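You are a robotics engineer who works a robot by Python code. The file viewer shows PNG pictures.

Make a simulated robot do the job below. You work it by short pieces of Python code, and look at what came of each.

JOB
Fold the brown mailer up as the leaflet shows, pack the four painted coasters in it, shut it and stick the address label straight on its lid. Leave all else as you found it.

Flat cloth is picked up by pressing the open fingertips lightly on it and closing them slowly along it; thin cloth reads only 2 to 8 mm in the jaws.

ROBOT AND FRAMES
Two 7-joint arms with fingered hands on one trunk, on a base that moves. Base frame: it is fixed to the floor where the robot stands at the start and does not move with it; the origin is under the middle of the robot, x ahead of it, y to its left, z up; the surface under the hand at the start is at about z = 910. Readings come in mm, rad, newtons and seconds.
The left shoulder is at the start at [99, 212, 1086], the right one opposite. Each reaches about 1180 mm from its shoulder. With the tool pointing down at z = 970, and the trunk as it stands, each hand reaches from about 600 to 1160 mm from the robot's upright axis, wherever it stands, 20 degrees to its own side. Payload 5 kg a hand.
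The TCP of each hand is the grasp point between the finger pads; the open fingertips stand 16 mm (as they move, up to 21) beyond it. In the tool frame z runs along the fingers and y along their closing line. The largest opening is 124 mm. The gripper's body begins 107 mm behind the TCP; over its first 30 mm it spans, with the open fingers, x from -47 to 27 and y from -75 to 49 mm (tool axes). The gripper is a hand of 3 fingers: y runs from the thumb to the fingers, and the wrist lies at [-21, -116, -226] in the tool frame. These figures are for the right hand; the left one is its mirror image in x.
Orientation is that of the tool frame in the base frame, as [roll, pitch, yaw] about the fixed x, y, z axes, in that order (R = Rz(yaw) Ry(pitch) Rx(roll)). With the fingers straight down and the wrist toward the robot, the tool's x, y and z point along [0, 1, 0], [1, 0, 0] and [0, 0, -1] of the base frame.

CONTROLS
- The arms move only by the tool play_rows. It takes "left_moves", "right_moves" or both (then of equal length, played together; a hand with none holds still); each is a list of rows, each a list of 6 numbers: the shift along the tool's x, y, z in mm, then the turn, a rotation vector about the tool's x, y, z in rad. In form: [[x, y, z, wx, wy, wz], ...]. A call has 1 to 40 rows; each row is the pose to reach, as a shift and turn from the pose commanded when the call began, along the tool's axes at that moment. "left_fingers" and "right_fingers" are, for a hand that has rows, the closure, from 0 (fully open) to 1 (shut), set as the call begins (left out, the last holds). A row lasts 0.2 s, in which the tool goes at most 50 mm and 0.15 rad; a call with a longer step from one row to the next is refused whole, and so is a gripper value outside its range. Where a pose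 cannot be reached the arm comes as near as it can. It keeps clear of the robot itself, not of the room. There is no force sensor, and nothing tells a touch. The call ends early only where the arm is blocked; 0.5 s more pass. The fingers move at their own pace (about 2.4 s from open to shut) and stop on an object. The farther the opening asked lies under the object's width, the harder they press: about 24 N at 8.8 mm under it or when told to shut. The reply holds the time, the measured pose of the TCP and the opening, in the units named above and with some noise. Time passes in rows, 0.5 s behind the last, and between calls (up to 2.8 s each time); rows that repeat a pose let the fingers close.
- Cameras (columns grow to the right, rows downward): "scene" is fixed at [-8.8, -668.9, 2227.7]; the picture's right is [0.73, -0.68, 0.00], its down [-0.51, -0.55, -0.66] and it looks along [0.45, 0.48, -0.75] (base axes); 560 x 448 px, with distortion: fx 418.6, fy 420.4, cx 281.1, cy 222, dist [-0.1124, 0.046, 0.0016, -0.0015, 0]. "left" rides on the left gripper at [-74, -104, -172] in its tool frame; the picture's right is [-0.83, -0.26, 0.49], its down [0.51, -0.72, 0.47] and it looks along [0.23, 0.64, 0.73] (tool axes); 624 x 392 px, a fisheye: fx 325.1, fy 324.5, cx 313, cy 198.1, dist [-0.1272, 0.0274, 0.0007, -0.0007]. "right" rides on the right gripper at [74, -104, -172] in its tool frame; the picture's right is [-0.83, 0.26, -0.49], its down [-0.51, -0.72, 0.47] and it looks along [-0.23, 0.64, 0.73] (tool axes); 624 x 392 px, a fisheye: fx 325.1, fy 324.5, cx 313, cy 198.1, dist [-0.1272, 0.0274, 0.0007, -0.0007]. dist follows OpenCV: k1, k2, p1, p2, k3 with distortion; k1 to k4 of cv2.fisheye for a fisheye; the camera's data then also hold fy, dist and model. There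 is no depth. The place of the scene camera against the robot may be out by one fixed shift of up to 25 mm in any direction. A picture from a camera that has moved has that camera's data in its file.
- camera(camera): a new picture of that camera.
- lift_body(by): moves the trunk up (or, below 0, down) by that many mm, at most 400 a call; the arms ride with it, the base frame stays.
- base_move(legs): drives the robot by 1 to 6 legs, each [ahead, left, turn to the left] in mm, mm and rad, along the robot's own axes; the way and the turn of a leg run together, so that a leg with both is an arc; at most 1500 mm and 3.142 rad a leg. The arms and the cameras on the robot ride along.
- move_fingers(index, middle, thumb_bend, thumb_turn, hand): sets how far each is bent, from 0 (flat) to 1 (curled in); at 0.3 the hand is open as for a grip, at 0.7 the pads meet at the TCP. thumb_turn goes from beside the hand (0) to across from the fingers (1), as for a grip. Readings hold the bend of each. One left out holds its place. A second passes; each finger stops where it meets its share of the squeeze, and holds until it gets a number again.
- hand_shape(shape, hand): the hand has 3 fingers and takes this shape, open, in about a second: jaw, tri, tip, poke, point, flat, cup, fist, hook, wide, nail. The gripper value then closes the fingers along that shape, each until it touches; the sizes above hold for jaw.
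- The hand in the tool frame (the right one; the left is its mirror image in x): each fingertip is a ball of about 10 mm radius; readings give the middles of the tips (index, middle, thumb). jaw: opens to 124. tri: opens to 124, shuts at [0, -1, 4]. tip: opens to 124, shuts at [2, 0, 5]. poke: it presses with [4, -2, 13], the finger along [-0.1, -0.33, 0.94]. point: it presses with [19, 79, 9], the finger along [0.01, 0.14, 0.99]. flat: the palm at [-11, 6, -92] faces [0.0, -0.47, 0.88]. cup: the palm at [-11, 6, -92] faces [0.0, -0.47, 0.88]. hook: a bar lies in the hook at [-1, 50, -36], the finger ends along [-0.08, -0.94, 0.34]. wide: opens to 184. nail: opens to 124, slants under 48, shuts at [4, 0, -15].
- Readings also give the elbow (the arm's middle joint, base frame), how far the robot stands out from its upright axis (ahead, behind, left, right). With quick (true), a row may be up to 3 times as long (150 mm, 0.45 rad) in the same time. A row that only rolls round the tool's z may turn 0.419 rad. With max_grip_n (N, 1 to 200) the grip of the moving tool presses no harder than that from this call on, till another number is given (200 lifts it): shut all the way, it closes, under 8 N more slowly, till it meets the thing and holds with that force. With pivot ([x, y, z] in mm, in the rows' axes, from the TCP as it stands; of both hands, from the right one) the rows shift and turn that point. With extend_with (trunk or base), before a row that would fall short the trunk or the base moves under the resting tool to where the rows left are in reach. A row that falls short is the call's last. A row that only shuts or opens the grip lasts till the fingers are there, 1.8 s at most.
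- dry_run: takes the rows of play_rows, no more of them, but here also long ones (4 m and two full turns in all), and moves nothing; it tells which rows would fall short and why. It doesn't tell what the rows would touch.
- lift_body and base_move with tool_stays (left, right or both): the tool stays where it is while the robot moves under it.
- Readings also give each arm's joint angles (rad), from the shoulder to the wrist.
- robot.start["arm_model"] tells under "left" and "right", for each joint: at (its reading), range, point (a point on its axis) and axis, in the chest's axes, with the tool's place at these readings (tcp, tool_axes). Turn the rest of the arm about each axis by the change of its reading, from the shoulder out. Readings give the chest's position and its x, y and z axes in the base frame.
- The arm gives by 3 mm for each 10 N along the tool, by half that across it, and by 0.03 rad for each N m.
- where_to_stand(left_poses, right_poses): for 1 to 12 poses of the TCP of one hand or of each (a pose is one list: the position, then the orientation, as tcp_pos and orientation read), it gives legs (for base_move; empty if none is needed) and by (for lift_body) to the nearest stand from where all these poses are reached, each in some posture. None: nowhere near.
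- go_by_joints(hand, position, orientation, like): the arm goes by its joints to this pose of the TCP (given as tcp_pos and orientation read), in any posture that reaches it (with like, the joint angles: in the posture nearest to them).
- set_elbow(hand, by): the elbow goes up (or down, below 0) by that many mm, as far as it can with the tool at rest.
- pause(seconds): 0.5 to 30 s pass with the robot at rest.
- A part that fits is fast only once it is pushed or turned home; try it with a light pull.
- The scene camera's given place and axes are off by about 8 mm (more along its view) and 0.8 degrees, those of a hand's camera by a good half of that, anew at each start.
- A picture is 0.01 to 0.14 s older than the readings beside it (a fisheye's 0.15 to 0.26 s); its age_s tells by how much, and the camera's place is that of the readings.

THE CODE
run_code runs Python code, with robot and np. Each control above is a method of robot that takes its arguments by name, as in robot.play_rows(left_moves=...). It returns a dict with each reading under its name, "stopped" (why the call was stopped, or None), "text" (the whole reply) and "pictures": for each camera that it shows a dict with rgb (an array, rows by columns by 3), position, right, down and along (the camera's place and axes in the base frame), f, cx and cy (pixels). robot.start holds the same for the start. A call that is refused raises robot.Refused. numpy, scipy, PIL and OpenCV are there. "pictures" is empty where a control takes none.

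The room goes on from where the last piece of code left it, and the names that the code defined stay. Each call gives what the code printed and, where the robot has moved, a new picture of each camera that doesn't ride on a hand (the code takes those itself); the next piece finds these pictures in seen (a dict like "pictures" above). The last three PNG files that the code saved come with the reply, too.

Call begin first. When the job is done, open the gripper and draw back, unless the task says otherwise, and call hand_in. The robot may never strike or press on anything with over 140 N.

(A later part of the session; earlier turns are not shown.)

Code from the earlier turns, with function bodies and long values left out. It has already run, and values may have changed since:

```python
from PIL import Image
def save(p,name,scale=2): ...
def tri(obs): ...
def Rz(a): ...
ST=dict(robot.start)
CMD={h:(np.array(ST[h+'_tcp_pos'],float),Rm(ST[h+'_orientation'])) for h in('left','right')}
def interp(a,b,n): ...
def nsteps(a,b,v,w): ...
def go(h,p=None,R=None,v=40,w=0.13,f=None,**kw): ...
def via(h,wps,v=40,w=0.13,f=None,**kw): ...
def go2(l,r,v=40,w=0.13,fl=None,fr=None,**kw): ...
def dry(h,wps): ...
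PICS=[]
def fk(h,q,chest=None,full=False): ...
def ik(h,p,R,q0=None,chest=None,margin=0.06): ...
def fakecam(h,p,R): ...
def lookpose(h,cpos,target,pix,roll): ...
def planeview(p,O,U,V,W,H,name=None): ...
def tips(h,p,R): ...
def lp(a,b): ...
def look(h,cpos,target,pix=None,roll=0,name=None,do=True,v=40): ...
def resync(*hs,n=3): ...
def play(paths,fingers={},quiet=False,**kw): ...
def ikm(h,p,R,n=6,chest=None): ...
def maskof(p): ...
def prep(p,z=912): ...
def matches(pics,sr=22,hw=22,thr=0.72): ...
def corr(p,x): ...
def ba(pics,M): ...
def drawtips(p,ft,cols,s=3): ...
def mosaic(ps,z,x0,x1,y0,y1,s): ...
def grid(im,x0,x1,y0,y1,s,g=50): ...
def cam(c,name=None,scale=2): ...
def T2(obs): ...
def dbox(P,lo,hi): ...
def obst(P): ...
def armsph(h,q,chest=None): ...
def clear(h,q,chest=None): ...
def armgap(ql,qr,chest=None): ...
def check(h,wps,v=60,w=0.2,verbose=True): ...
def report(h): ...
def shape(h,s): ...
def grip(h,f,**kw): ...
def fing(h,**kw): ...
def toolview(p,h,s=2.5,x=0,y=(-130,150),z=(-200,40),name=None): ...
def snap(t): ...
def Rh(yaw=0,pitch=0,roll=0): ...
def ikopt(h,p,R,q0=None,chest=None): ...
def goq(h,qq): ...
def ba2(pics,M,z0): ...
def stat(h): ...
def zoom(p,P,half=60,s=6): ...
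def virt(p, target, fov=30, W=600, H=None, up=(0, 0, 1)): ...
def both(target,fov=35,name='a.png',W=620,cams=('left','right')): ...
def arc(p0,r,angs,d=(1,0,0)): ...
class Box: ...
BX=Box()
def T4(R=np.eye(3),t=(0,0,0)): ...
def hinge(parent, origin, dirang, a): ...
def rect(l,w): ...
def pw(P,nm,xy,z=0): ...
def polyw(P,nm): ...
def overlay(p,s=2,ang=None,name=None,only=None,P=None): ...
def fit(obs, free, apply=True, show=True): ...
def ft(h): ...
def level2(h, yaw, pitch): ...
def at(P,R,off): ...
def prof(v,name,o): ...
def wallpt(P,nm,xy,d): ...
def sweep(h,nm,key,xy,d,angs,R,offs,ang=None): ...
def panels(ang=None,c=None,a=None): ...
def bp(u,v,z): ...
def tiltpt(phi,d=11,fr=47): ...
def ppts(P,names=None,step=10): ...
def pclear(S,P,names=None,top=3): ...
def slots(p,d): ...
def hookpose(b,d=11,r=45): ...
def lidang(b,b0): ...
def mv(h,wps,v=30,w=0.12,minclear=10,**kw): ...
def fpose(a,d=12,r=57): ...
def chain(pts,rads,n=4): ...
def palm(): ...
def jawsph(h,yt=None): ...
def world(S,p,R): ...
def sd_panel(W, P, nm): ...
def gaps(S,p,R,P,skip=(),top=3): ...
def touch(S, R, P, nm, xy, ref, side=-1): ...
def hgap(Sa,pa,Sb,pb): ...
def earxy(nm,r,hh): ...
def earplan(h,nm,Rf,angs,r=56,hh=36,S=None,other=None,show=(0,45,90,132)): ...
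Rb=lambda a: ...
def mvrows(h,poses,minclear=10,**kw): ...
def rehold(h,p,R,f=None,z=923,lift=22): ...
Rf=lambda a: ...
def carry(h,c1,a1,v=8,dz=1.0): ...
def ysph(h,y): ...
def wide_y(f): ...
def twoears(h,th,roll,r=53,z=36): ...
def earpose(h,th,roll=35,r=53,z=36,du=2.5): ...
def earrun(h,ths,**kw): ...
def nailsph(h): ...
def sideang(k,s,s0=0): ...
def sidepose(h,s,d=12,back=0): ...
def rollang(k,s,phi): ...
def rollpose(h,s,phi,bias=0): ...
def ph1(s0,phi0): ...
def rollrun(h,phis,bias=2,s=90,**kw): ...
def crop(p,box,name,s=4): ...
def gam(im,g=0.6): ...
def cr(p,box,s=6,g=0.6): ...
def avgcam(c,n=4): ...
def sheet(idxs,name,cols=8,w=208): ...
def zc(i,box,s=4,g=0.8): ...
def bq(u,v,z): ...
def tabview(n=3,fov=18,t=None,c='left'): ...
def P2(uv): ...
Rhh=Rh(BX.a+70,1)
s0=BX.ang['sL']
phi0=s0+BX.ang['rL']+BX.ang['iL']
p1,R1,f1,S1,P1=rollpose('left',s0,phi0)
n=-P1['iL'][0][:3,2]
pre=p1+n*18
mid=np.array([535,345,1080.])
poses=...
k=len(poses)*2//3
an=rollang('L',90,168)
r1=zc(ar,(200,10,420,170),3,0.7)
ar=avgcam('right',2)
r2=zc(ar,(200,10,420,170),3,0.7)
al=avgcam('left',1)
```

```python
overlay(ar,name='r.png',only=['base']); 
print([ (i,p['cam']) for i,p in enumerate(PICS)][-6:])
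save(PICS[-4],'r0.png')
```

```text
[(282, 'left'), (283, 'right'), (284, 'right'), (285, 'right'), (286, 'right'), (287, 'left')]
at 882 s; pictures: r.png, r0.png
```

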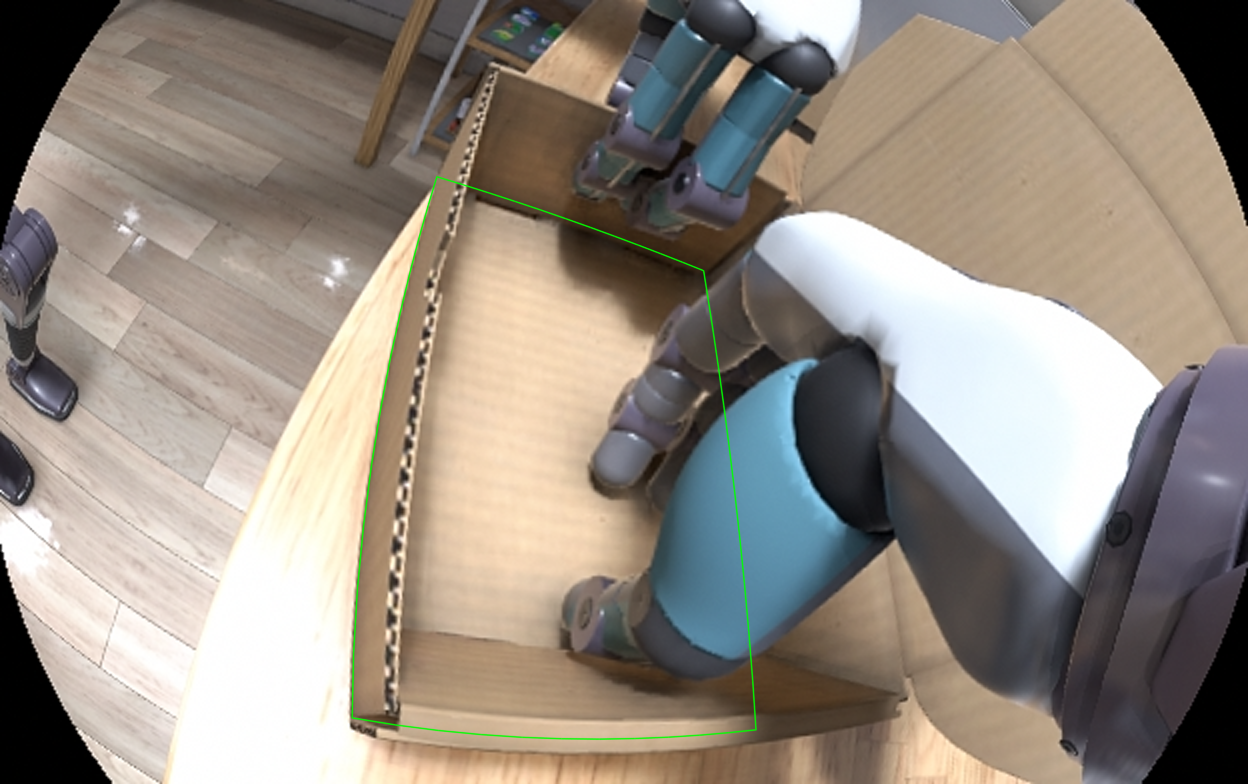

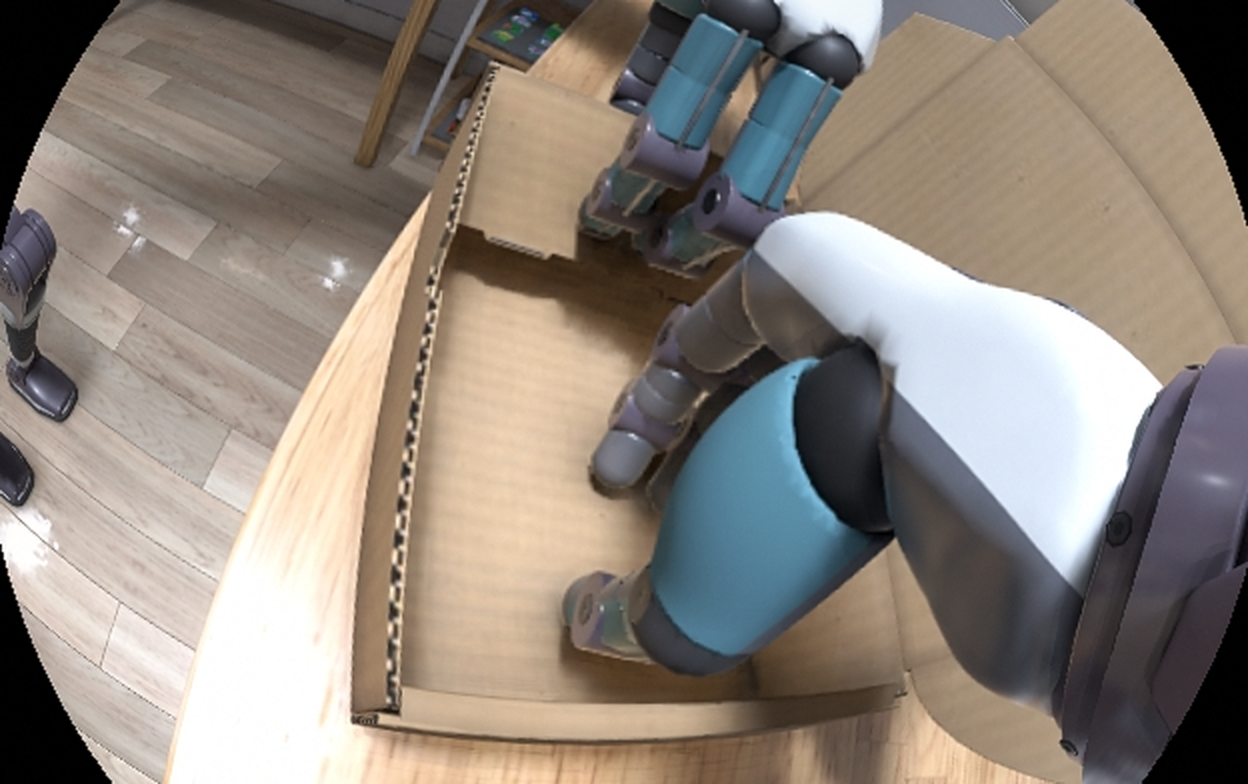

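```python
vdir=Rz(BX.a)@np.array([0,1.,0]); udir=Rz(BX.a)@np.array([1.,0,0])
BOXL=(225,80,365,145)
ims=[zc(ar,BOXL,8,0.6)]
pL=CMD['left'][0].copy()
grip('left',0.88)
go('left',np.r_[pL[:2],933],Rh(BX.a-90,0),v=3); grip('left',1.0); print(stat('left'))
ims.append(zc(avgcam('right',3),BOXL,8,0.6))
grip('left',0.78); robot.pause(seconds=0.5)
ims.append(zc(avgcam('right',3),BOXL,8,0.6))
Image.fromarray(np.vstack(ims)).save('r.png')
```

```text
left grip 0.88 [0.69, 0.69, 0.65, 1.0] [[-7.9, 13.0, 3.9], [16.1, 14.6, 3.5], [0.4, -15.5, 3.3]] 15.5
left: pos [578.6 174.2 936.5] err [-1.7 -0.1  3.5] rerr [-0.  -0.   0.2] w 15.0 clear ('counter', 110, 15)
left grip 1.0 [0.7, 0.7, 0.66, 1.0] [[-7.9, 10.8, 2.7], [15.5, 13.0, 3.6], [-1.1, -11.6, 2.4]] 12.6
cmd [580.3 174.3 933. ] err [-1.4 -0.6  2.9] tips [[574.1, 161.2, 933.2], [597.2, 165.1, 932.3], [574.8, 184.6, 933.5]] ft [[-7.9, 10.8, 2.7], [15.5, 13.0, 3.6], [-1.1, -11.6, 2.4]] rerr [-0.  -0.   0.3]
left grip 0.78 [0.6, 0.59, 0.62, 1.0] [[-7.3, 24.7, 4.8], [15.7, 25.2, 5.7], [-0.2, -23.7, 4.2]] 26.2
at 887 s; pictures: scene, r.png
```

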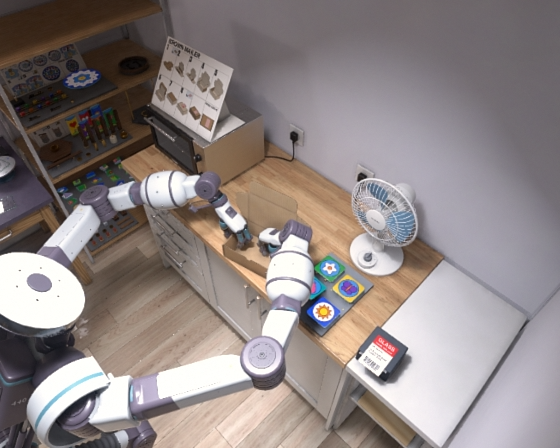

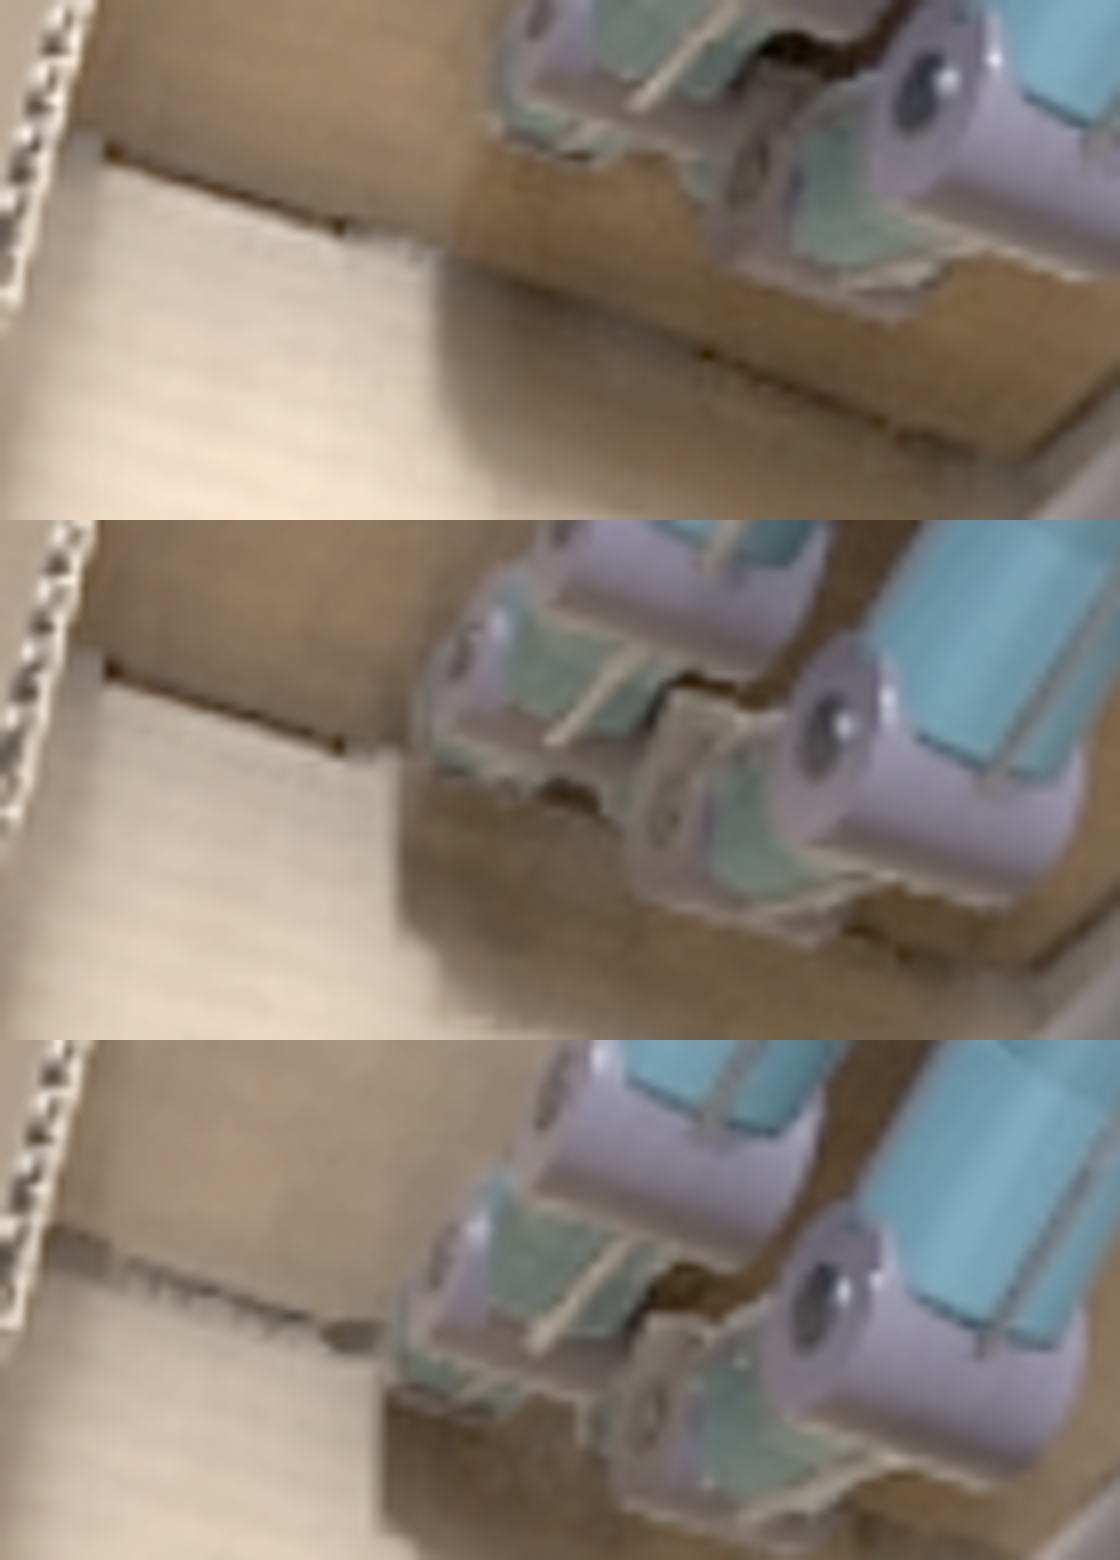

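```python
grip('left',1.0)
go('right',bq(8,-38,940),None,v=4)
mv('right',[(bq(0,-30,1030),Rhh)],v=12)
BX.ang.update(rollang('L',90,270)); BX.ang.update(rollang('R',88,235)); BX.ang.update(eFL=90,eBL=90)
P=panels(); Sl=jawsph('left'); Sr=ysph('right',11); qL=np.array(ST['left_joint angles']); qR=np.array(ST['right_joint angles'])
res=[]
tgt=bq(-72,111,981)
for d in [110,130,160]:
  for dz in [0,15]:
    for pix in [(110,196),(150,120),(150,270),(200,196),(100,140),(100,250)]:
      for roll in range(-90,91,15):
        cp=bq(-72-d,111,981+dz); p,R=lookpose('right',cp,tgt,pix,roll)
        g=gaps(Sr,p,R,P,top=1)[0]; hg=hgap(Sr,(p,R),Sl,CMD['left'])
        if g[0]<15 or hg<20: continue
        q,e=ikopt('right',p,R,qR)
        if e>1: continue
        c=clear('right',q); ag=armgap(qL,q)
        if c[1]>15 and ag>15: res.append((d,dz,pix,roll,g,hg,c,ag,q.round(1)))
for r in res[:40]: print(r)
```

```text
left grip 1.0 [0.7, 0.68, 0.67, 1.0] [[-8.9, 14.5, 2.1], [15.3, 16.8, 3.6], [-1.0, -9.8, 2.2]] 15.6
right: pos [629.8  32.  939.3] err [ 0.8 -1.1 -0.7] rerr [0.  0.3 0.1] w 36.1 clear ('counter', 112, 15)
right: pos [ 619.5   39.4 1029.5] err [ 0.3  0.5 -0.5] rerr [0.  0.3 0.1] w 36.1 clear ('fan', 157, 11)
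Traceback (most recent call last):
  File "code147", line 12, in <module>
    cp=bq(-72-d,111,981+dz); p,R=lookpose('right',cp,tgt,pix,roll)
                                 ~~~~~~~~^^^^^^^^^^^^^^^^^^^^^^^^^
  File "code6", line 21, in lookpose
    b=fakecam(h,np.zeros(3),np.eye(3)); d=ray(b,pix)[0]; t=unit(np.array(target,float)-cpos)
  File "code6", line 18, in fakecam
    b=dict(L0 if h=='left' else R0); M=CT[h][1]@R.T
ValueError: dictionary update sequence element #0 has length 3; 2 is required
at 893 s; pictures: scene
```

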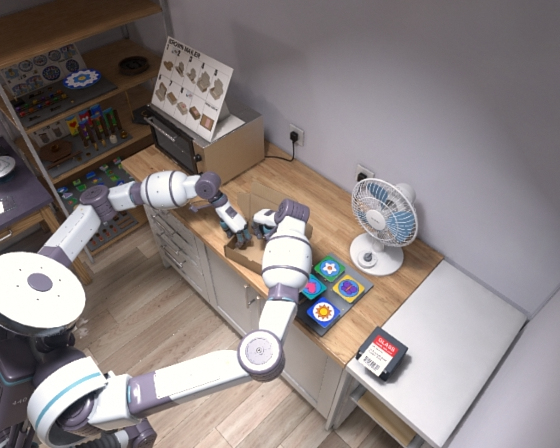

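```python
import types
R0=dict(robot.start['pictures']['right']) if 'pictures' in robot.start and 'right' in robot.start['pictures'] else dict(PICS[-1])
R0=dict([p for p in PICS if p['cam']=='right'][-1])
G=globals(); used={}
def names(co):
    s=set(co.co_names)
    for c in co.co_consts:
        if isinstance(c,types.CodeType): s|=names(c)
    return s
for k_,v_ in list(G.items()):
    if isinstance(v_,types.FunctionType) and v_.__globals__ is G:
        for n_ in names(v_.__code__):
            if n_ in G and not callable(G[n_]) and not isinstance(G[n_],types.ModuleType): used.setdefault(n_,[]).append(k_)
print({k:v[:3] for k,v in used.items()})
```

```text
{'T': ['proj', 'interp', 'nsteps'], 'ST': ['upd', 'meas', 'report'], 'CMD': ['sync', 'report', 'go'], 'robot': ['dry', 'resync', '_play'], 'PICS': ['cam', '_cam', 'sheet'], 'CAL': ['cam'], 'AM': ['fk', 'ik', 'ikm'], 'x': ['ik', 'ba', 'ikopt'], 'CT': ['fakecam', 'lookpose'], 'R0': ['fakecam'], 'L0': ['fakecam'], 'BL': ['lp'], 'TL': ['lp'], 'TR': ['lp'], 'polyL': ['maskof'], 'polyR': ['maskof'], 'Y1': ['prep', 'matches'], 'X1': ['prep', 'matches'], 'X0': ['prep', 'matches'], 'Y0': ['prep', 'matches'], 'ZT': ['obst'], 'ims': ['snap'], 'RD': ['Rh'], 'HU': ['panels', '_panels'], 'BX': ['panels', 'fit', '_panels'], 'c': ['fit', '_panels', 'bp'], 'a': ['fit', '_panels', 'bp'], 'z': ['_panels', 'twoears', 'earpose'], 'HV': ['_panels'], 'd': ['lidang'], 'offH': ['hookpose'], 'b0': ['hookpose'], 'Rk': ['hookpose'], 'offJ': ['fpose'], 'Rq': ['fpose'], 'JO': ['jawsph', 'ysph'], 'JC': ['jawsph', 'ysph'], 'QN': ['earplan'], 'JW': ['ysph']}
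at 893 s; pictures: none, as the robot has not moved
```

```python
res=[]
tgt=bq(-72,111,981)
for d in [110,135,160]:
  for dz in [5]:
    for pix in [(110,196),(150,110),(150,280),(200,196),(90,140),(90,250)]:
      for roll in range(-90,91,15):
        cp=bq(-72-d,111,981+dz); p,R=lookpose('right',cp,tgt,pix,roll)
        g=gaps(Sr,p,R,P,top=1)[0]; hg=hgap(Sr,(p,R),Sl,CMD['left'])
        if g[0]<15 or hg<20: continue
        q,e=ikopt('right',p,R,qR)
        if e>1: continue
        cl=clear('right',q); ag=armgap(qL,q)
        if cl[1]>15 and ag>15: res.append((d,dz,pix,roll,g,hg,cl,ag,p.round(),q.round(1)))
for r in res[:40]: print(r)
print(qR.round(1))
```

```text
(110, 5, (110, 196), -90, (82, 'sL', 53), 33, ('counter', 97, 13), 64, array([ 585.,  120., 1104.]), array([ 1.4,  0.4, -0.9,  2.1, -0.5, -0.9,  0.2]))
(110, 5, (110, 196), -75, (72, 'front', 30), 39, ('counter', 98, 13), 74, array([ 592.,   90., 1086.]), array([ 1.4,  0.4, -0.8,  2.1, -0.6, -0.9,  0.4]))
(110, 5, (110, 196), -60, (50, 'front', 30), 39, ('counter', 98, 13), 85, array([ 597.,   66., 1060.]), array([ 1.3,  0.4, -0.7,  2.1, -0.6, -1. ,  0.6]))
(110, 5, (110, 196), -45, (24, 'front', 30), 47, ('counter', 98, 13), 97, array([ 601.,   49., 1029.]), array([ 1.2,  0.4, -0.7,  2.1, -0.6, -1. ,  0.8]))
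(110, 5, (110, 196), 75, (29, 'base', 29), 64, ('counter', 16, 15), 133, array([555., 188., 844.]), array([ 0.9,  0. , -0.6,  2. ,  2.8,  1.3, -0.8]))
(110, 5, (110, 196), 90, (36, 'base', 29), 66, ('counter', 24, 15), 133, array([547., 222., 853.]), array([ 0.8, -0.4, -0.3,  2. ,  2.9,  1.2, -1. ]))
(110, 5, (150, 110), -90, (73, 'front', 30), 33, ('counter', 98, 13), 59, array([ 592.,   77., 1080.]), array([ 1.4,  0.4, -0.8,  2.1, -0.5, -1.2, -0. ]))
(110, 5, (150, 110), -75, (50, 'front', 31), 35, ('counter', 98, 13), 70, array([ 596.,   54., 1051.]), array([ 1.4,  0.4, -0.7,  2.1, -0.5, -1.2,  0.2]))
(110, 5, (150, 110), -60, (22, 'front', 31), 37, ('counter', 98, 13), 82, array([ 599.,   40., 1018.]), array([ 1.4,  0.4, -0.8,  2.1, -0.5, -1.3,  0.4]))
(110, 5, (90, 140), -90, (82, 'sL', 53), 57, ('counter', 97, 13), 74, array([ 572.,   90., 1116.]), array([ 1.4,  0.4, -0.8,  2.1, -0.7, -1. ,  0.1]))
(110, 5, (90, 140), -75, (78, 'front', 30), 63, ('counter', 97, 13), 87, array([ 579.,   58., 1091.]), array([ 1.3,  0.4, -0.8,  2.1, -0.7, -1.1,  0.3]))
(110, 5, (90, 140), -60, (51, 'front', 32), 64, ('counter', 98, 13), 98, array([ 584.,   33., 1058.]), array([ 1.2,  0.3, -0.7,  2.1, -0.7, -1.1,  0.5]))
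(110, 5, (90, 140), -45, (17, 'front', 33), 71, ('counter', 98, 13), 110, array([ 586.,   18., 1020.]), array([ 1.2,  0.3, -0.6,  2.1, -0.7, -1.2,  0.7]))
(110, 5, (90, 140), 60, (41, 'base', 39), 83, ('counter', 20, 15), 133, array([539., 164., 821.]), array([ 0.8, -0.2, -0.3,  2.1,  2.9,  1.3, -1.5]))
(110, 5, (90, 250), -90, (82, 'sL', 53), 36, ('counter', 97, 13), 63, array([ 574.,  142., 1119.]), array([ 1.4,  0.5, -0.9,  2.1, -0.6, -0.7,  0.3]))
(110, 5, (90, 250), -75, (82, 'sL', 53), 43, ('counter', 98, 13), 81, array([ 583.,  108., 1106.]), array([ 1.4,  0.5, -0.8,  2.1, -0.7, -0.8,  0.6]))
(110, 5, (90, 250), -60, (65, 'front', 30), 44, ('counter', 98, 13), 91, array([ 589.,   78., 1085.]), array([ 1.3,  0.5, -0.8,  2.1, -0.8, -0.9,  0.8]))
(110, 5, (90, 250), -45, (41, 'front', 30), 52, ('counter', 98, 13), 103, array([ 594.,   54., 1057.]), array([ 1.4,  0.5, -0.9,  2.1,  2.3,  1.1, -2. ]))
(110, 5, (90, 250), 75, (31, 'base', 30), 66, ('counter', 23, 15), 133, array([556., 160., 836.]), array([ 0.9, -0. , -0.5,  2. ,  2.7,  1.4, -0.8]))
(110, 5, (90, 250), 90, (36, 'base', 30), 71, ('counter', 31, 15), 133, array([547., 196., 839.]), array([ 2.1,  0.4, -1.9,  2. ,  0.3, -1.4, -2.3]))
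(135, 5, (110, 196), -90, (93, 'front', 30), 40, ('counter', 117, 13), 77, array([ 560.,  113., 1105.]), array([ 1.4,  0.4, -0.8,  2.2, -0.5, -0.9,  0.1]))
(135, 5, (110, 196), -75, (77, 'front', 31), 43, ('counter', 118, 13), 97, array([ 567.,   84., 1087.]), array([ 1.3,  0.4, -0.8,  2.2, -0.6, -1. ,  0.4]))
(135, 5, (110, 196), -60, (54, 'front', 32), 45, ('counter', 118, 13), 107, array([ 573.,   59., 1061.]), array([ 1.2,  0.4, -0.7,  2.2, -0.6, -1. ,  0.6]))
(135, 5, (110, 196), -45, (25, 'front', 33), 53, ('counter', 111, 15), 118, array([ 576.,   42., 1030.]), array([ 1.2,  0.4, -0.6,  2.2, -0.6, -1. ,  0.8]))
(135, 5, (110, 196), 60, (36, 'base', 31), 63, ('counter', 32, 15), 152, array([541., 148., 844.]), array([ 0.9,  0.1, -0.5,  2.1,  2.8,  1.3, -1. ]))
(135, 5, (110, 196), 75, (38, 'base', 31), 67, ('counter', 39, 15), 152, array([532., 182., 845.]), array([ 0.9,  0. , -0.6,  2.1,  2.8,  1.3, -0.8]))
(135, 5, (110, 196), 90, (47, 'base', 31), 70, ('counter', 47, 15), 152, array([524., 216., 855.]), array([ 0.7, -0.3, -0.4,  2.1,  2.9,  1.2, -1. ]))
(135, 5, (150, 110), -90, (78, 'front', 32), 42, ('counter', 118, 13), 83, array([ 567.,   70., 1081.]), array([ 1.4,  0.4, -0.8,  2.2, -0.5, -1.2, -0.1]))
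(135, 5, (150, 110), -75, (52, 'front', 33), 43, ('counter', 118, 13), 92, array([ 572.,   48., 1053.]), array([ 1.3,  0.4, -0.7,  2.2, -0.5, -1.2,  0.1]))
(135, 5, (150, 110), -60, (19, 'front', 34), 48, ('counter', 116, 15), 103, array([ 574.,   33., 1019.]), array([ 1.3,  0.4, -0.7,  2.2, -0.5, -1.3,  0.4]))
(135, 5, (150, 280), -30, (17, 'front', 31), 22, ('counter', 92, 15), 110, array([ 588.,   77., 1028.]), array([ 1.4,  0.6, -1. ,  2.1,  2.4,  1. , -1.6]))
(135, 5, (90, 140), -90, (105, 'front', 30), 65, ('counter', 117, 13), 88, array([ 547.,   83., 1117.]), array([ 1.3,  0.4, -0.8,  2.2, -0.7, -1. ,  0.1]))
(135, 5, (90, 140), -75, (85, 'front', 32), 71, ('counter', 117, 13), 110, array([ 554.,   51., 1092.]), array([ 1.3,  0.4, -0.7,  2.2, -0.7, -1.1,  0.3]))
(135, 5, (90, 140), -60, (55, 'front', 34), 74, ('counter', 118, 13), 120, array([ 559.,   27., 1059.]), array([ 1.2,  0.3, -0.7,  2.2, -0.7, -1.1,  0.4]))
(135, 5, (90, 140), -45, (18, 'front', 36), 82, ('counter', 114, 15), 131, array([ 562.,   11., 1021.]), array([ 1.2,  0.3, -0.6,  2.2, -0.7, -1.2,  0.7]))
(135, 5, (90, 140), 45, (36, 'base', 2), 89, ('counter', 36, 15), 152, array([527., 119., 828.]), array([ 0.9,  0. , -0.5,  2.1,  2.8,  1.4, -1.5]))
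(135, 5, (90, 140), 60, (55, 'base', 39), 91, ('counter', 44, 15), 152, array([516., 158., 823.]), array([ 0.8, -0.2, -0.3,  2.1,  2.9,  1.3, -1.5]))
(135, 5, (90, 250), -90, (102, 'front', 30), 43, ('counter', 117, 13), 78, array([ 549.,  136., 1120.]), array([ 1.4,  0.5, -0.9,  2.2, -0.6, -0.7,  0.3]))
(135, 5, (90, 250), -75, (90, 'front', 30), 53, ('counter', 118, 13), 102, array([ 557.,  101., 1108.]), array([ 1.3,  0.5, -0.8,  2.2, -0.7, -0.8,  0.5]))
(135, 5, (90, 250), -60, (72, 'front', 31), 55, ('counter', 118, 13), 113, array([ 564.,   71., 1087.]), array([ 1.3,  0.5, -0.7,  2.2, -0.8, -0.9,  0.8]))
[ 2.3  0.6 -1.5  1.3  2.1 -1.3 -0.8]
at 893 s; pictures: none, as the robot has not moved
```

```python
cp=bq(-72-115,111,984); pv,Rv=lookpose('right',cp,tgt,(100,196),-65)
print(pv.round(),Rv.round(2))
mv('right',[(np.array([560,-10,1090.]),Rh(60,10))],v=25,f=1.0)
mv('right',[(np.array([540,0,1100.]),Rh(20,40)),(pv+[-40,-30,30],Rv)],v=25)
print(np.round(ST['right_joint angles'],1), armgap(np.array(ST['left_joint angles']),np.array(ST['right_joint angles'])))
mv('right',[(pv,Rv)],v=15)
ar=avgcam('right',4); save(ar,'r.png')
vv=virt(ar,tgt,fov=24,W=900,H=700); Image.fromarray(gam(vv['rgb'],0.8)).save('r2.png')
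```

```text
[ 586.   68. 1076.] [[ 0.12  0.26  0.96]
 [ 0.89  0.41 -0.22]
 [-0.45  0.88 -0.18]]
right: pos [ 561.   -12.2 1090.2] err [ 1.  -2.2  0.2] rerr [0.3 0.  0.2] w 0.0 clear ('coasters', 227, 15)
right: pos [ 547.    38.3 1104.6] err [ 1.2  0.7 -1.1] rerr [-0.1  0.1 -0.1] w 0.0 clear ('counter', 150, 13)
[ 2.3  0.8 -1.8  2.3 -0.5 -1.5  1.3] 143
right: pos [ 588.4   64.9 1074.9] err [ 2.6 -2.7 -0.8] rerr [-0.1  0.1 -0.1] w 0.0 clear ('counter', 101, 13)
at 901 s; pictures: scene, r.png, r2.png
```

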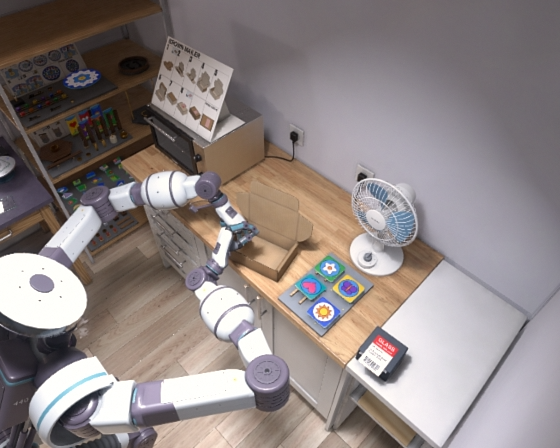

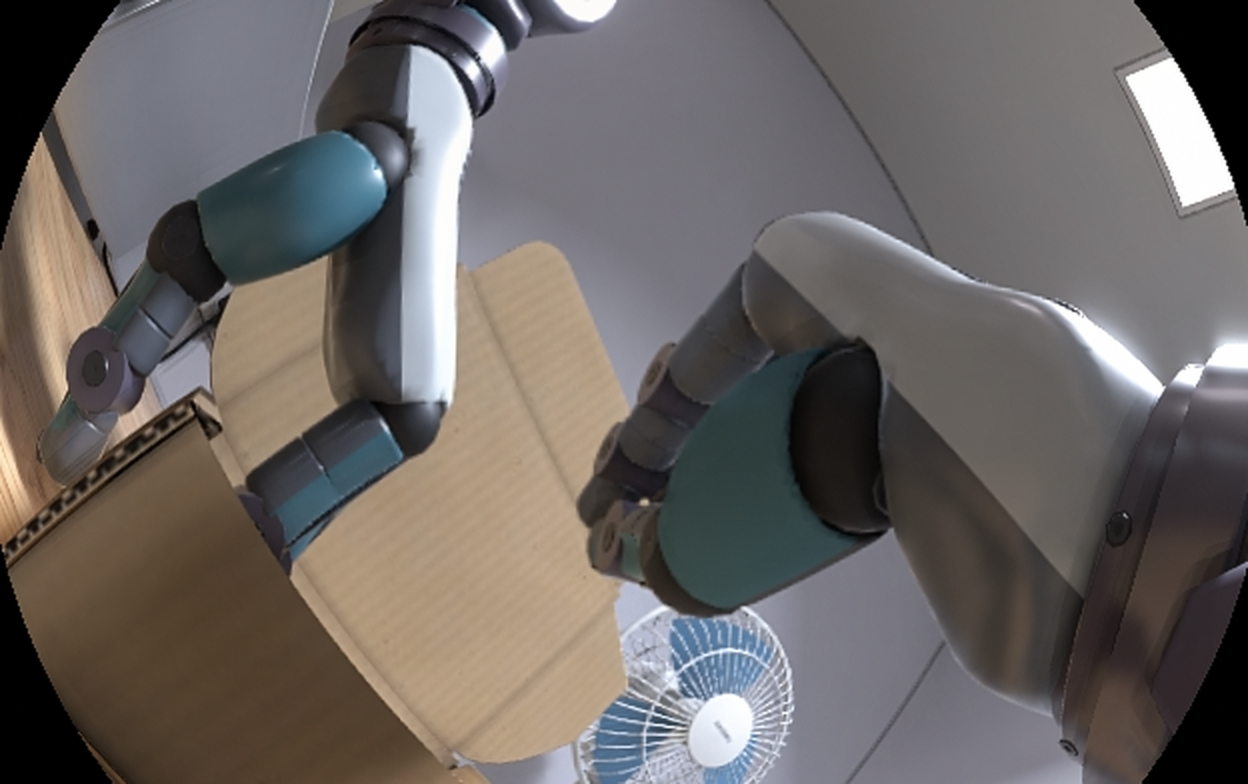

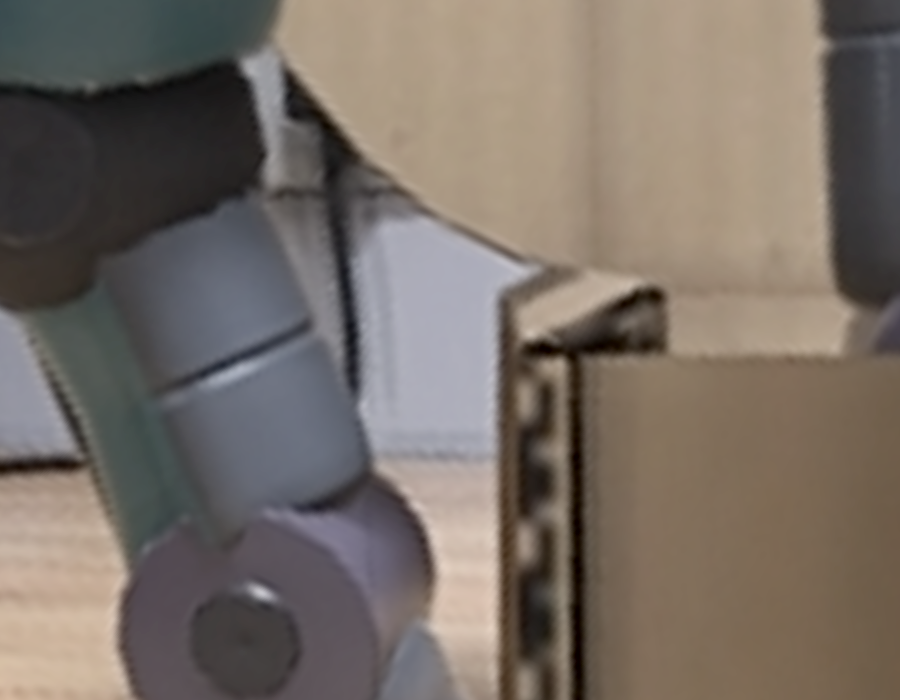

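```python
def endview(sg,n=3,name=None,fov=24,W=700,H=500):
    a=avgcam('right',n); vv=virt(a,bq(-72,111*sg,981),fov=fov,W=W,H=H); return gam(vv['rgb'],0.8),a
pv2=pv-vdir*222
print(gaps(Sr,pv2,Rv,P,top=2))
mv('right',[(pv2,Rv)],v=25)
im,a=endview(-1); Image.fromarray(im).save('r2.png')
mv('right',[(pv2+[0,0,75]+udir*25,Rv)],v=20)
a=avgcam('right',2); overlay(a,name='r.png',only=['base','iR','back'])
```

```text
[(87, 'sR', 53), (88, 'eFR', 53)]
right: pos [ 644.2 -150.4 1076.8] err [ 2.4 -3.2  1.1] rerr [-0.1  0.2  0.2] w 0.0 clear ('coasters', 60, 13)
right: pos [ 667.6 -143.4 1153.6] err [ 1.6 -2.5  2.9] rerr [-0.1  0.2  0.1] w 0.0 clear ('coasters', 103, 13)
at 905 s; pictures: scene, r2.png, r.png
```

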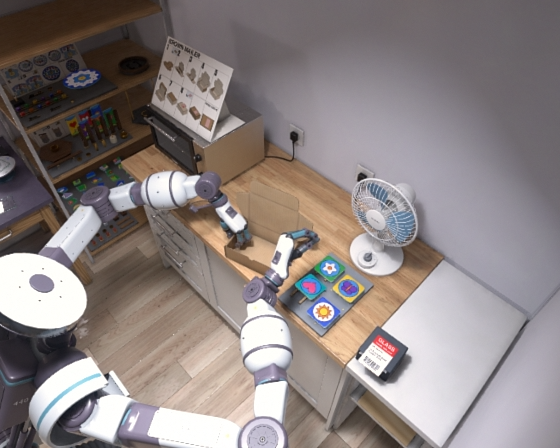

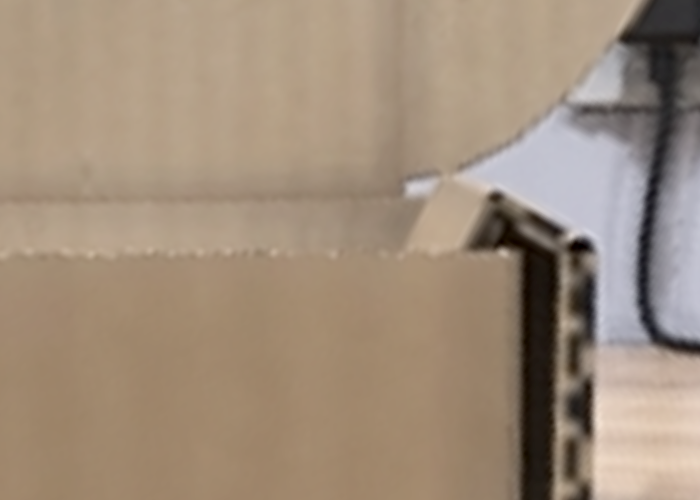

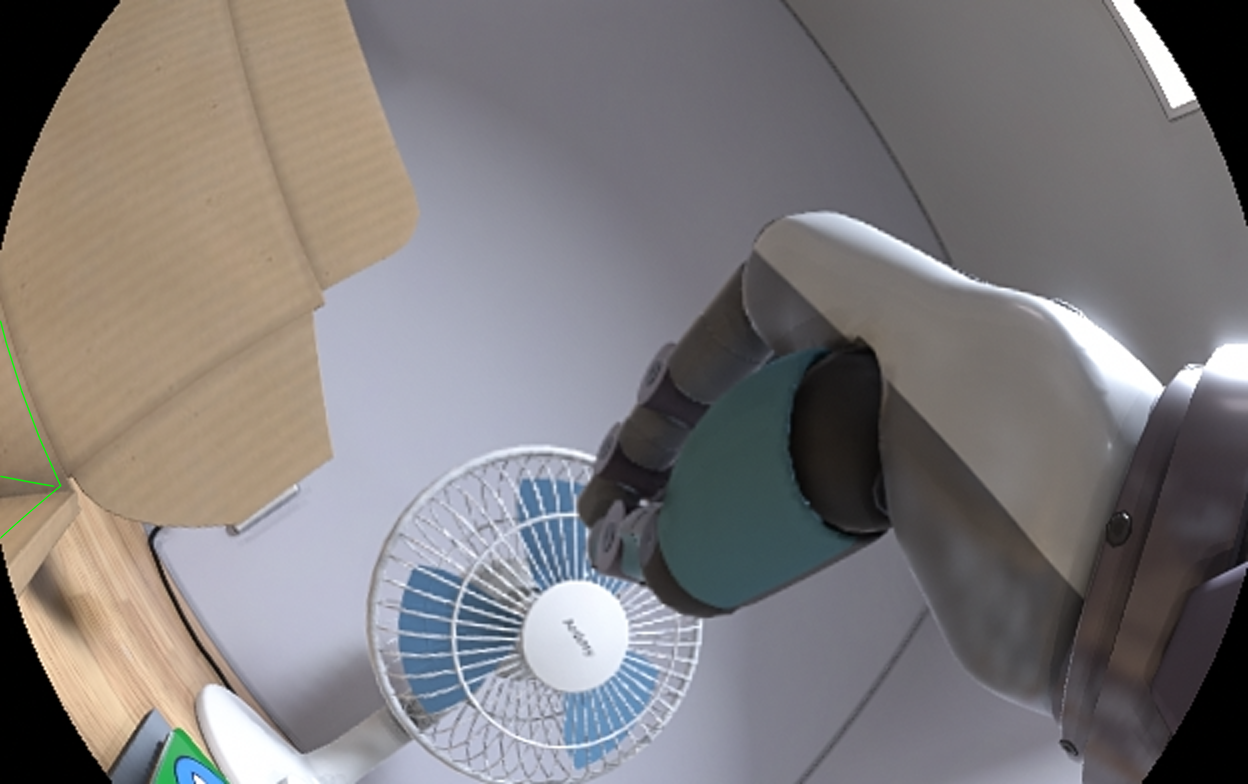

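```python
mv('right',[(np.array([540,-60,1130.]),Rh(20,40)),(np.array([560,-10,1090.]),Rh(60,10))],v=25,f=0.93)
print(np.round(ST['right_joint angles'],1))
# left pinch 20 mm further back
pL=CMD['left'][0].copy()
Rr=Rh(BX.a+90,15,-1); W=world(ysph('right',13.5),np.zeros(3),Rr); pr_=bq(-34,109,914.3+70.5+10)-W[25,:3]
pLn=np.r_[(pL+udir*25)[:2],936]; RLn=Rh(BX.a-90,5)
print(hgap(ysph('right',13.5),(pr_,Rr),jawsph('left'),(pLn,RLn)), gaps(jawsph('left'),pLn,RLn,panels(),skip=('iL','sL','eFL','eBL','base')))
qr,e=ik('right',pr_,Rr,np.array(ST['right_joint angles']),margin=0.02); print(e,qr.round(1),clear('right',qr),armgap(np.array(ST['left_joint angles']),qr))
print(stat('left'))
```

```text
right: pos [ 559.2  -10.1 1090.1] err [-0.8 -0.1  0.1] rerr [-0.1 -0.2  0.1] w 7.7 clear ('coasters', 228, 15)
[ 2.5  0.9 -1.7  1.7  2.  -0.9 -0.3]
17 [(10, 'rL', 32), (27, 'dustL', 52), (28, 'back', 25)]
0.0005719372364966007 [ 2.2  0.5 -1.4  1.4  2.3 -1.2 -1.1] ('coasters', 146, 8) 35
cmd [580.3 174.3 933. ] err [ 0.6 -1.8  0.1] tips [[576.4, 155.6, 930.0], [599.2, 162.5, 932.5], [578.2, 180.6, 930.1]] ft [[-8.7, 15.2, 3.2], [15.1, 14.3, 0.5], [-0.5, -8.5, 3.0]] rerr [-0.2  0.3  0.2]
at 909 s; pictures: scene
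```

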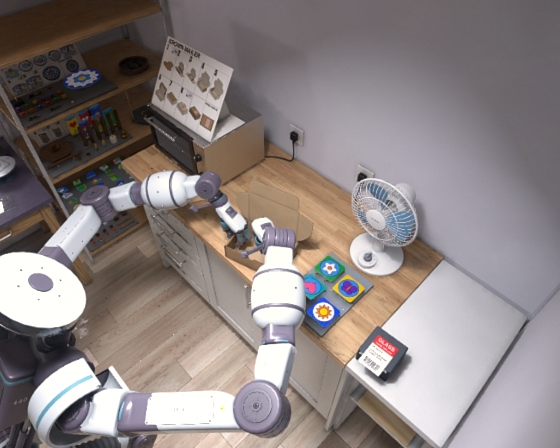

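```python
P=panels(); Rhh=Rh(BX.a+60,0); S=ysph('right',20); ph=bq(3,-12,930)
print(gaps(S,ph,Rhh,P,skip=('base',)),hgap(S,(ph,Rhh),jawsph('left'),CMD['left']))
mv('right',[(bq(3,-12,1040),Rhh)],v=25,f=0.82); mv('right',[(bq(3,-12,936),Rhh)],v=15,quiet=True); go('right',bq(3,-12,922),v=3)
grip('left',0.8); go('left',pLn,RLn,v=5,w=0.04); grip('left',1.0); print(stat('left'))
go('right',bq(3,-12,950),None,v=8,quiet=True)
mv('right',[(bq(-10,0,1020),Rhh)],v=20,f=0.93,quiet=True)
mv('right',[(bq(-45,30,1025),Rr),(pr_+[0,0,12],Rr)],v=20)
al=avgcam('left',2); ar=avgcam('right',2)
overlay(al,name='l.png',only=['rL','base']); overlay(ar,name='r.png',only=['rL'])
print(stat('right'))
```

```text
[(27, 'back', 17), (28, 'lid', 16), (29, 'iR', 36)] 6
right: pos [ 618.8   55.3 1040.3] err [ 1.2 -1.7  0.3] rerr [-0.1 -0.1  0.2] w 21.7 clear ('fan', 185, 11)
right: pos [618.5  54.8 930.1] err [ 0.9 -2.2  8.1] rerr [-0.1 -0.2  0.2] w 21.6 clear ('counter', 102, 15)
left grip 0.8 [0.58, 0.59, 0.61, 1.0] [[-9.1, 29.3, 5.5], [15.5, 27.6, 5.4], [-0.3, -24.3, 4.0]] 33.1
left: pos [603.6 179.7 936.7] err [-0.9 -0.9  0.7] rerr [-0.1  0.  -0.1] w 27.6 clear ('oven', 104, 9)
left grip 1.0 [0.67, 0.67, 0.65, 1.0] [[-8.2, 16.3, 2.1], [15.4, 17.5, 3.4], [0.1, -7.8, 1.9]] 16.5
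cmd [604.5 180.6 936. ] err [ 0.7  2.2 -0.9] tips [[601.4, 164.8, 934.4], [624.6, 169.5, 933.2], [603.4, 190.2, 932.5]] ft [[-8.2, 16.3, 2.1], [15.4, 17.5, 3.4], [0.1, -7.8, 1.9]] rerr [-0.   0.2 -0. ]
right: pos [ 543.3  144.  1007.3] err [ 3.2 -3.4  0.3] rerr [-0.4 -0.2  0.1] w 10.4 clear ('coasters', 157, 8)
cmd [ 540.1  147.4 1007. ] err [ 3.2 -3.4  0.3] tips [[531.9, 156.2, 1005.6], [554.2, 161.8, 1006.6], [547.2, 130.8, 1001.3]] ft [[8.0, 13.8, 5.2], [-15.0, 13.8, 4.6], [-0.4, -14.8, 2.4]] rerr [-0.4 -0.2  0.1]
at 925 s; pictures: scene, l.png, r.png
```

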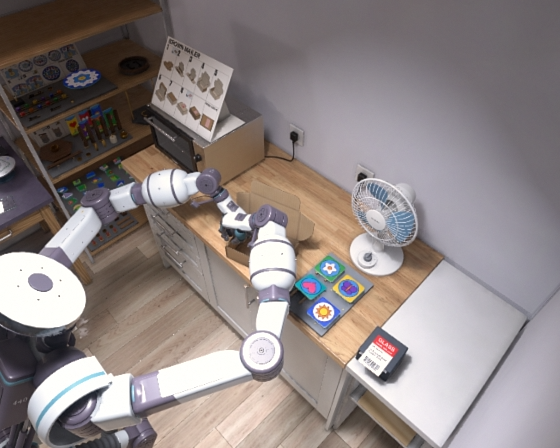

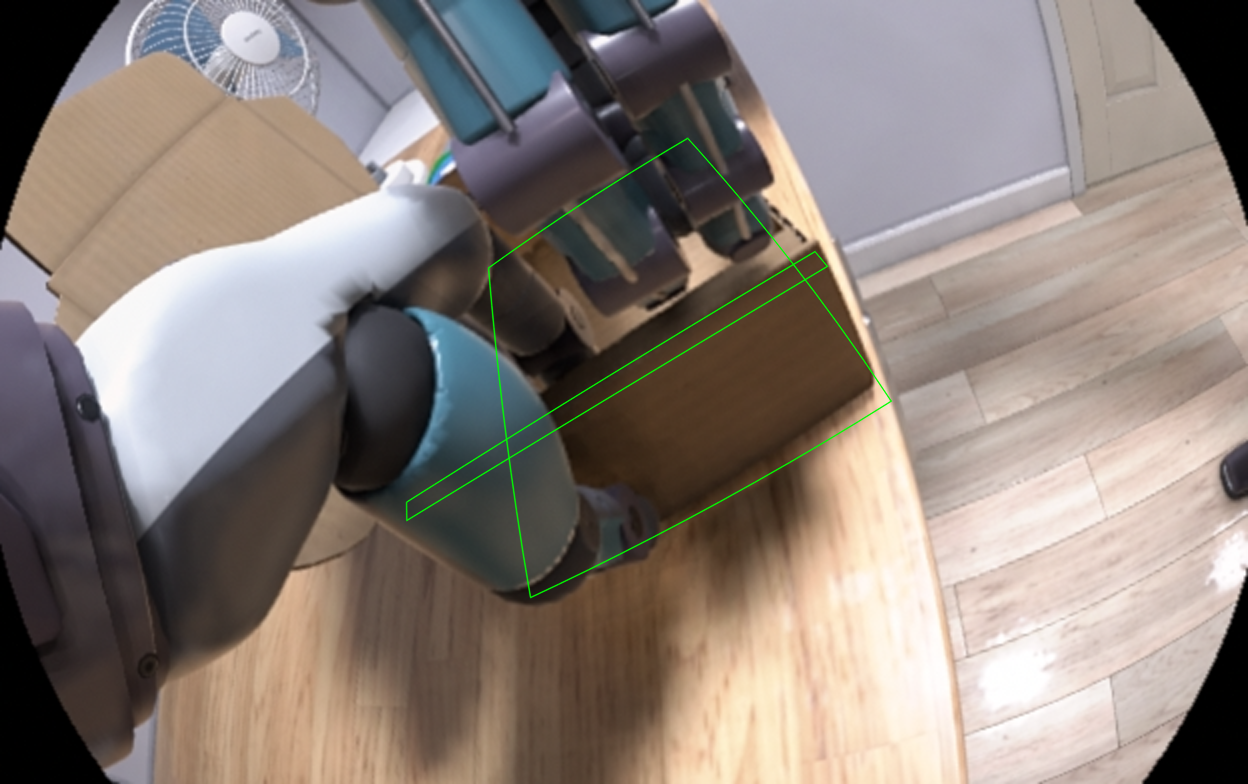

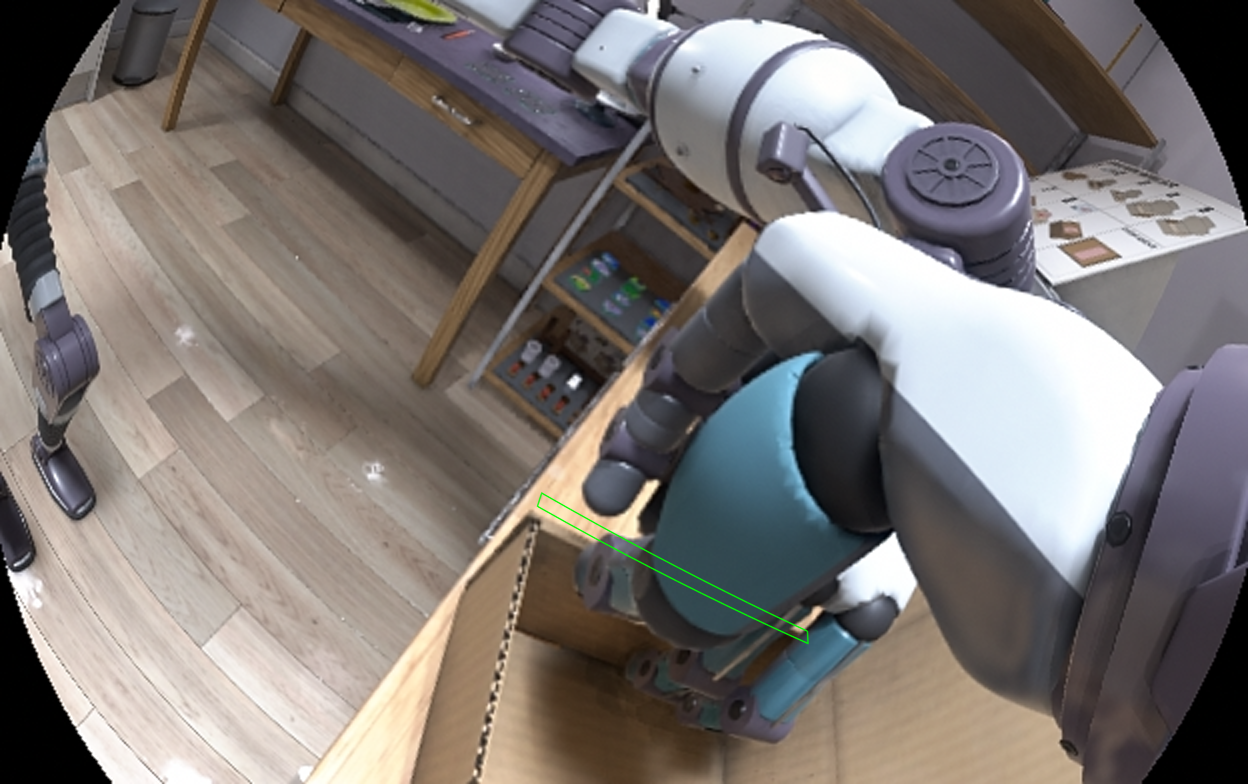

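```python
obs=[(al,'sL',(67.4,73.5),(817,245)),(al,'base',(-75,117),(874,391)),(al,'lid',(144.5,-104),(240,99)),(ar,'sL',(67.4,73.5),(531,517)),(ar,'base',(-75,117),(466,590))]
print([pw(panels(),o[1],o[2]).round() for o in obs])
print(tri([(al,P2((817,243))),(ar,P2((531,516)))]))
fit(obs,['x','y','a'])
overlay(al,name='l.png',only=['rL','base','lid']); overlay(ar,name='r.png',only=['rL','base'])
print(bq(-34,109,0),bq(-57,109,0),bq(25,112,0))
```

```text
[array([511., 161., 978.]), array([510., 162., 911.]), array([ 731.,   -9., 1122.]), array([511., 161., 978.]), array([510., 162., 911.])]
(array([515.765, 150.288, 976.835]), [0.9713576093918077, 0.971357609391686])
{'x': 621.3, 'y': 63.2, 'a': 17.2} res [-3.9 -0.1  0.1 -2.8 -5.6 -4.8  2.  -2.5 -1.1 -2.7]
[556.537 157.238   0.   ] [534.567 150.433   0.   ] [612.008 177.559   0.   ]
at 925 s; pictures: l.png, r.png
```

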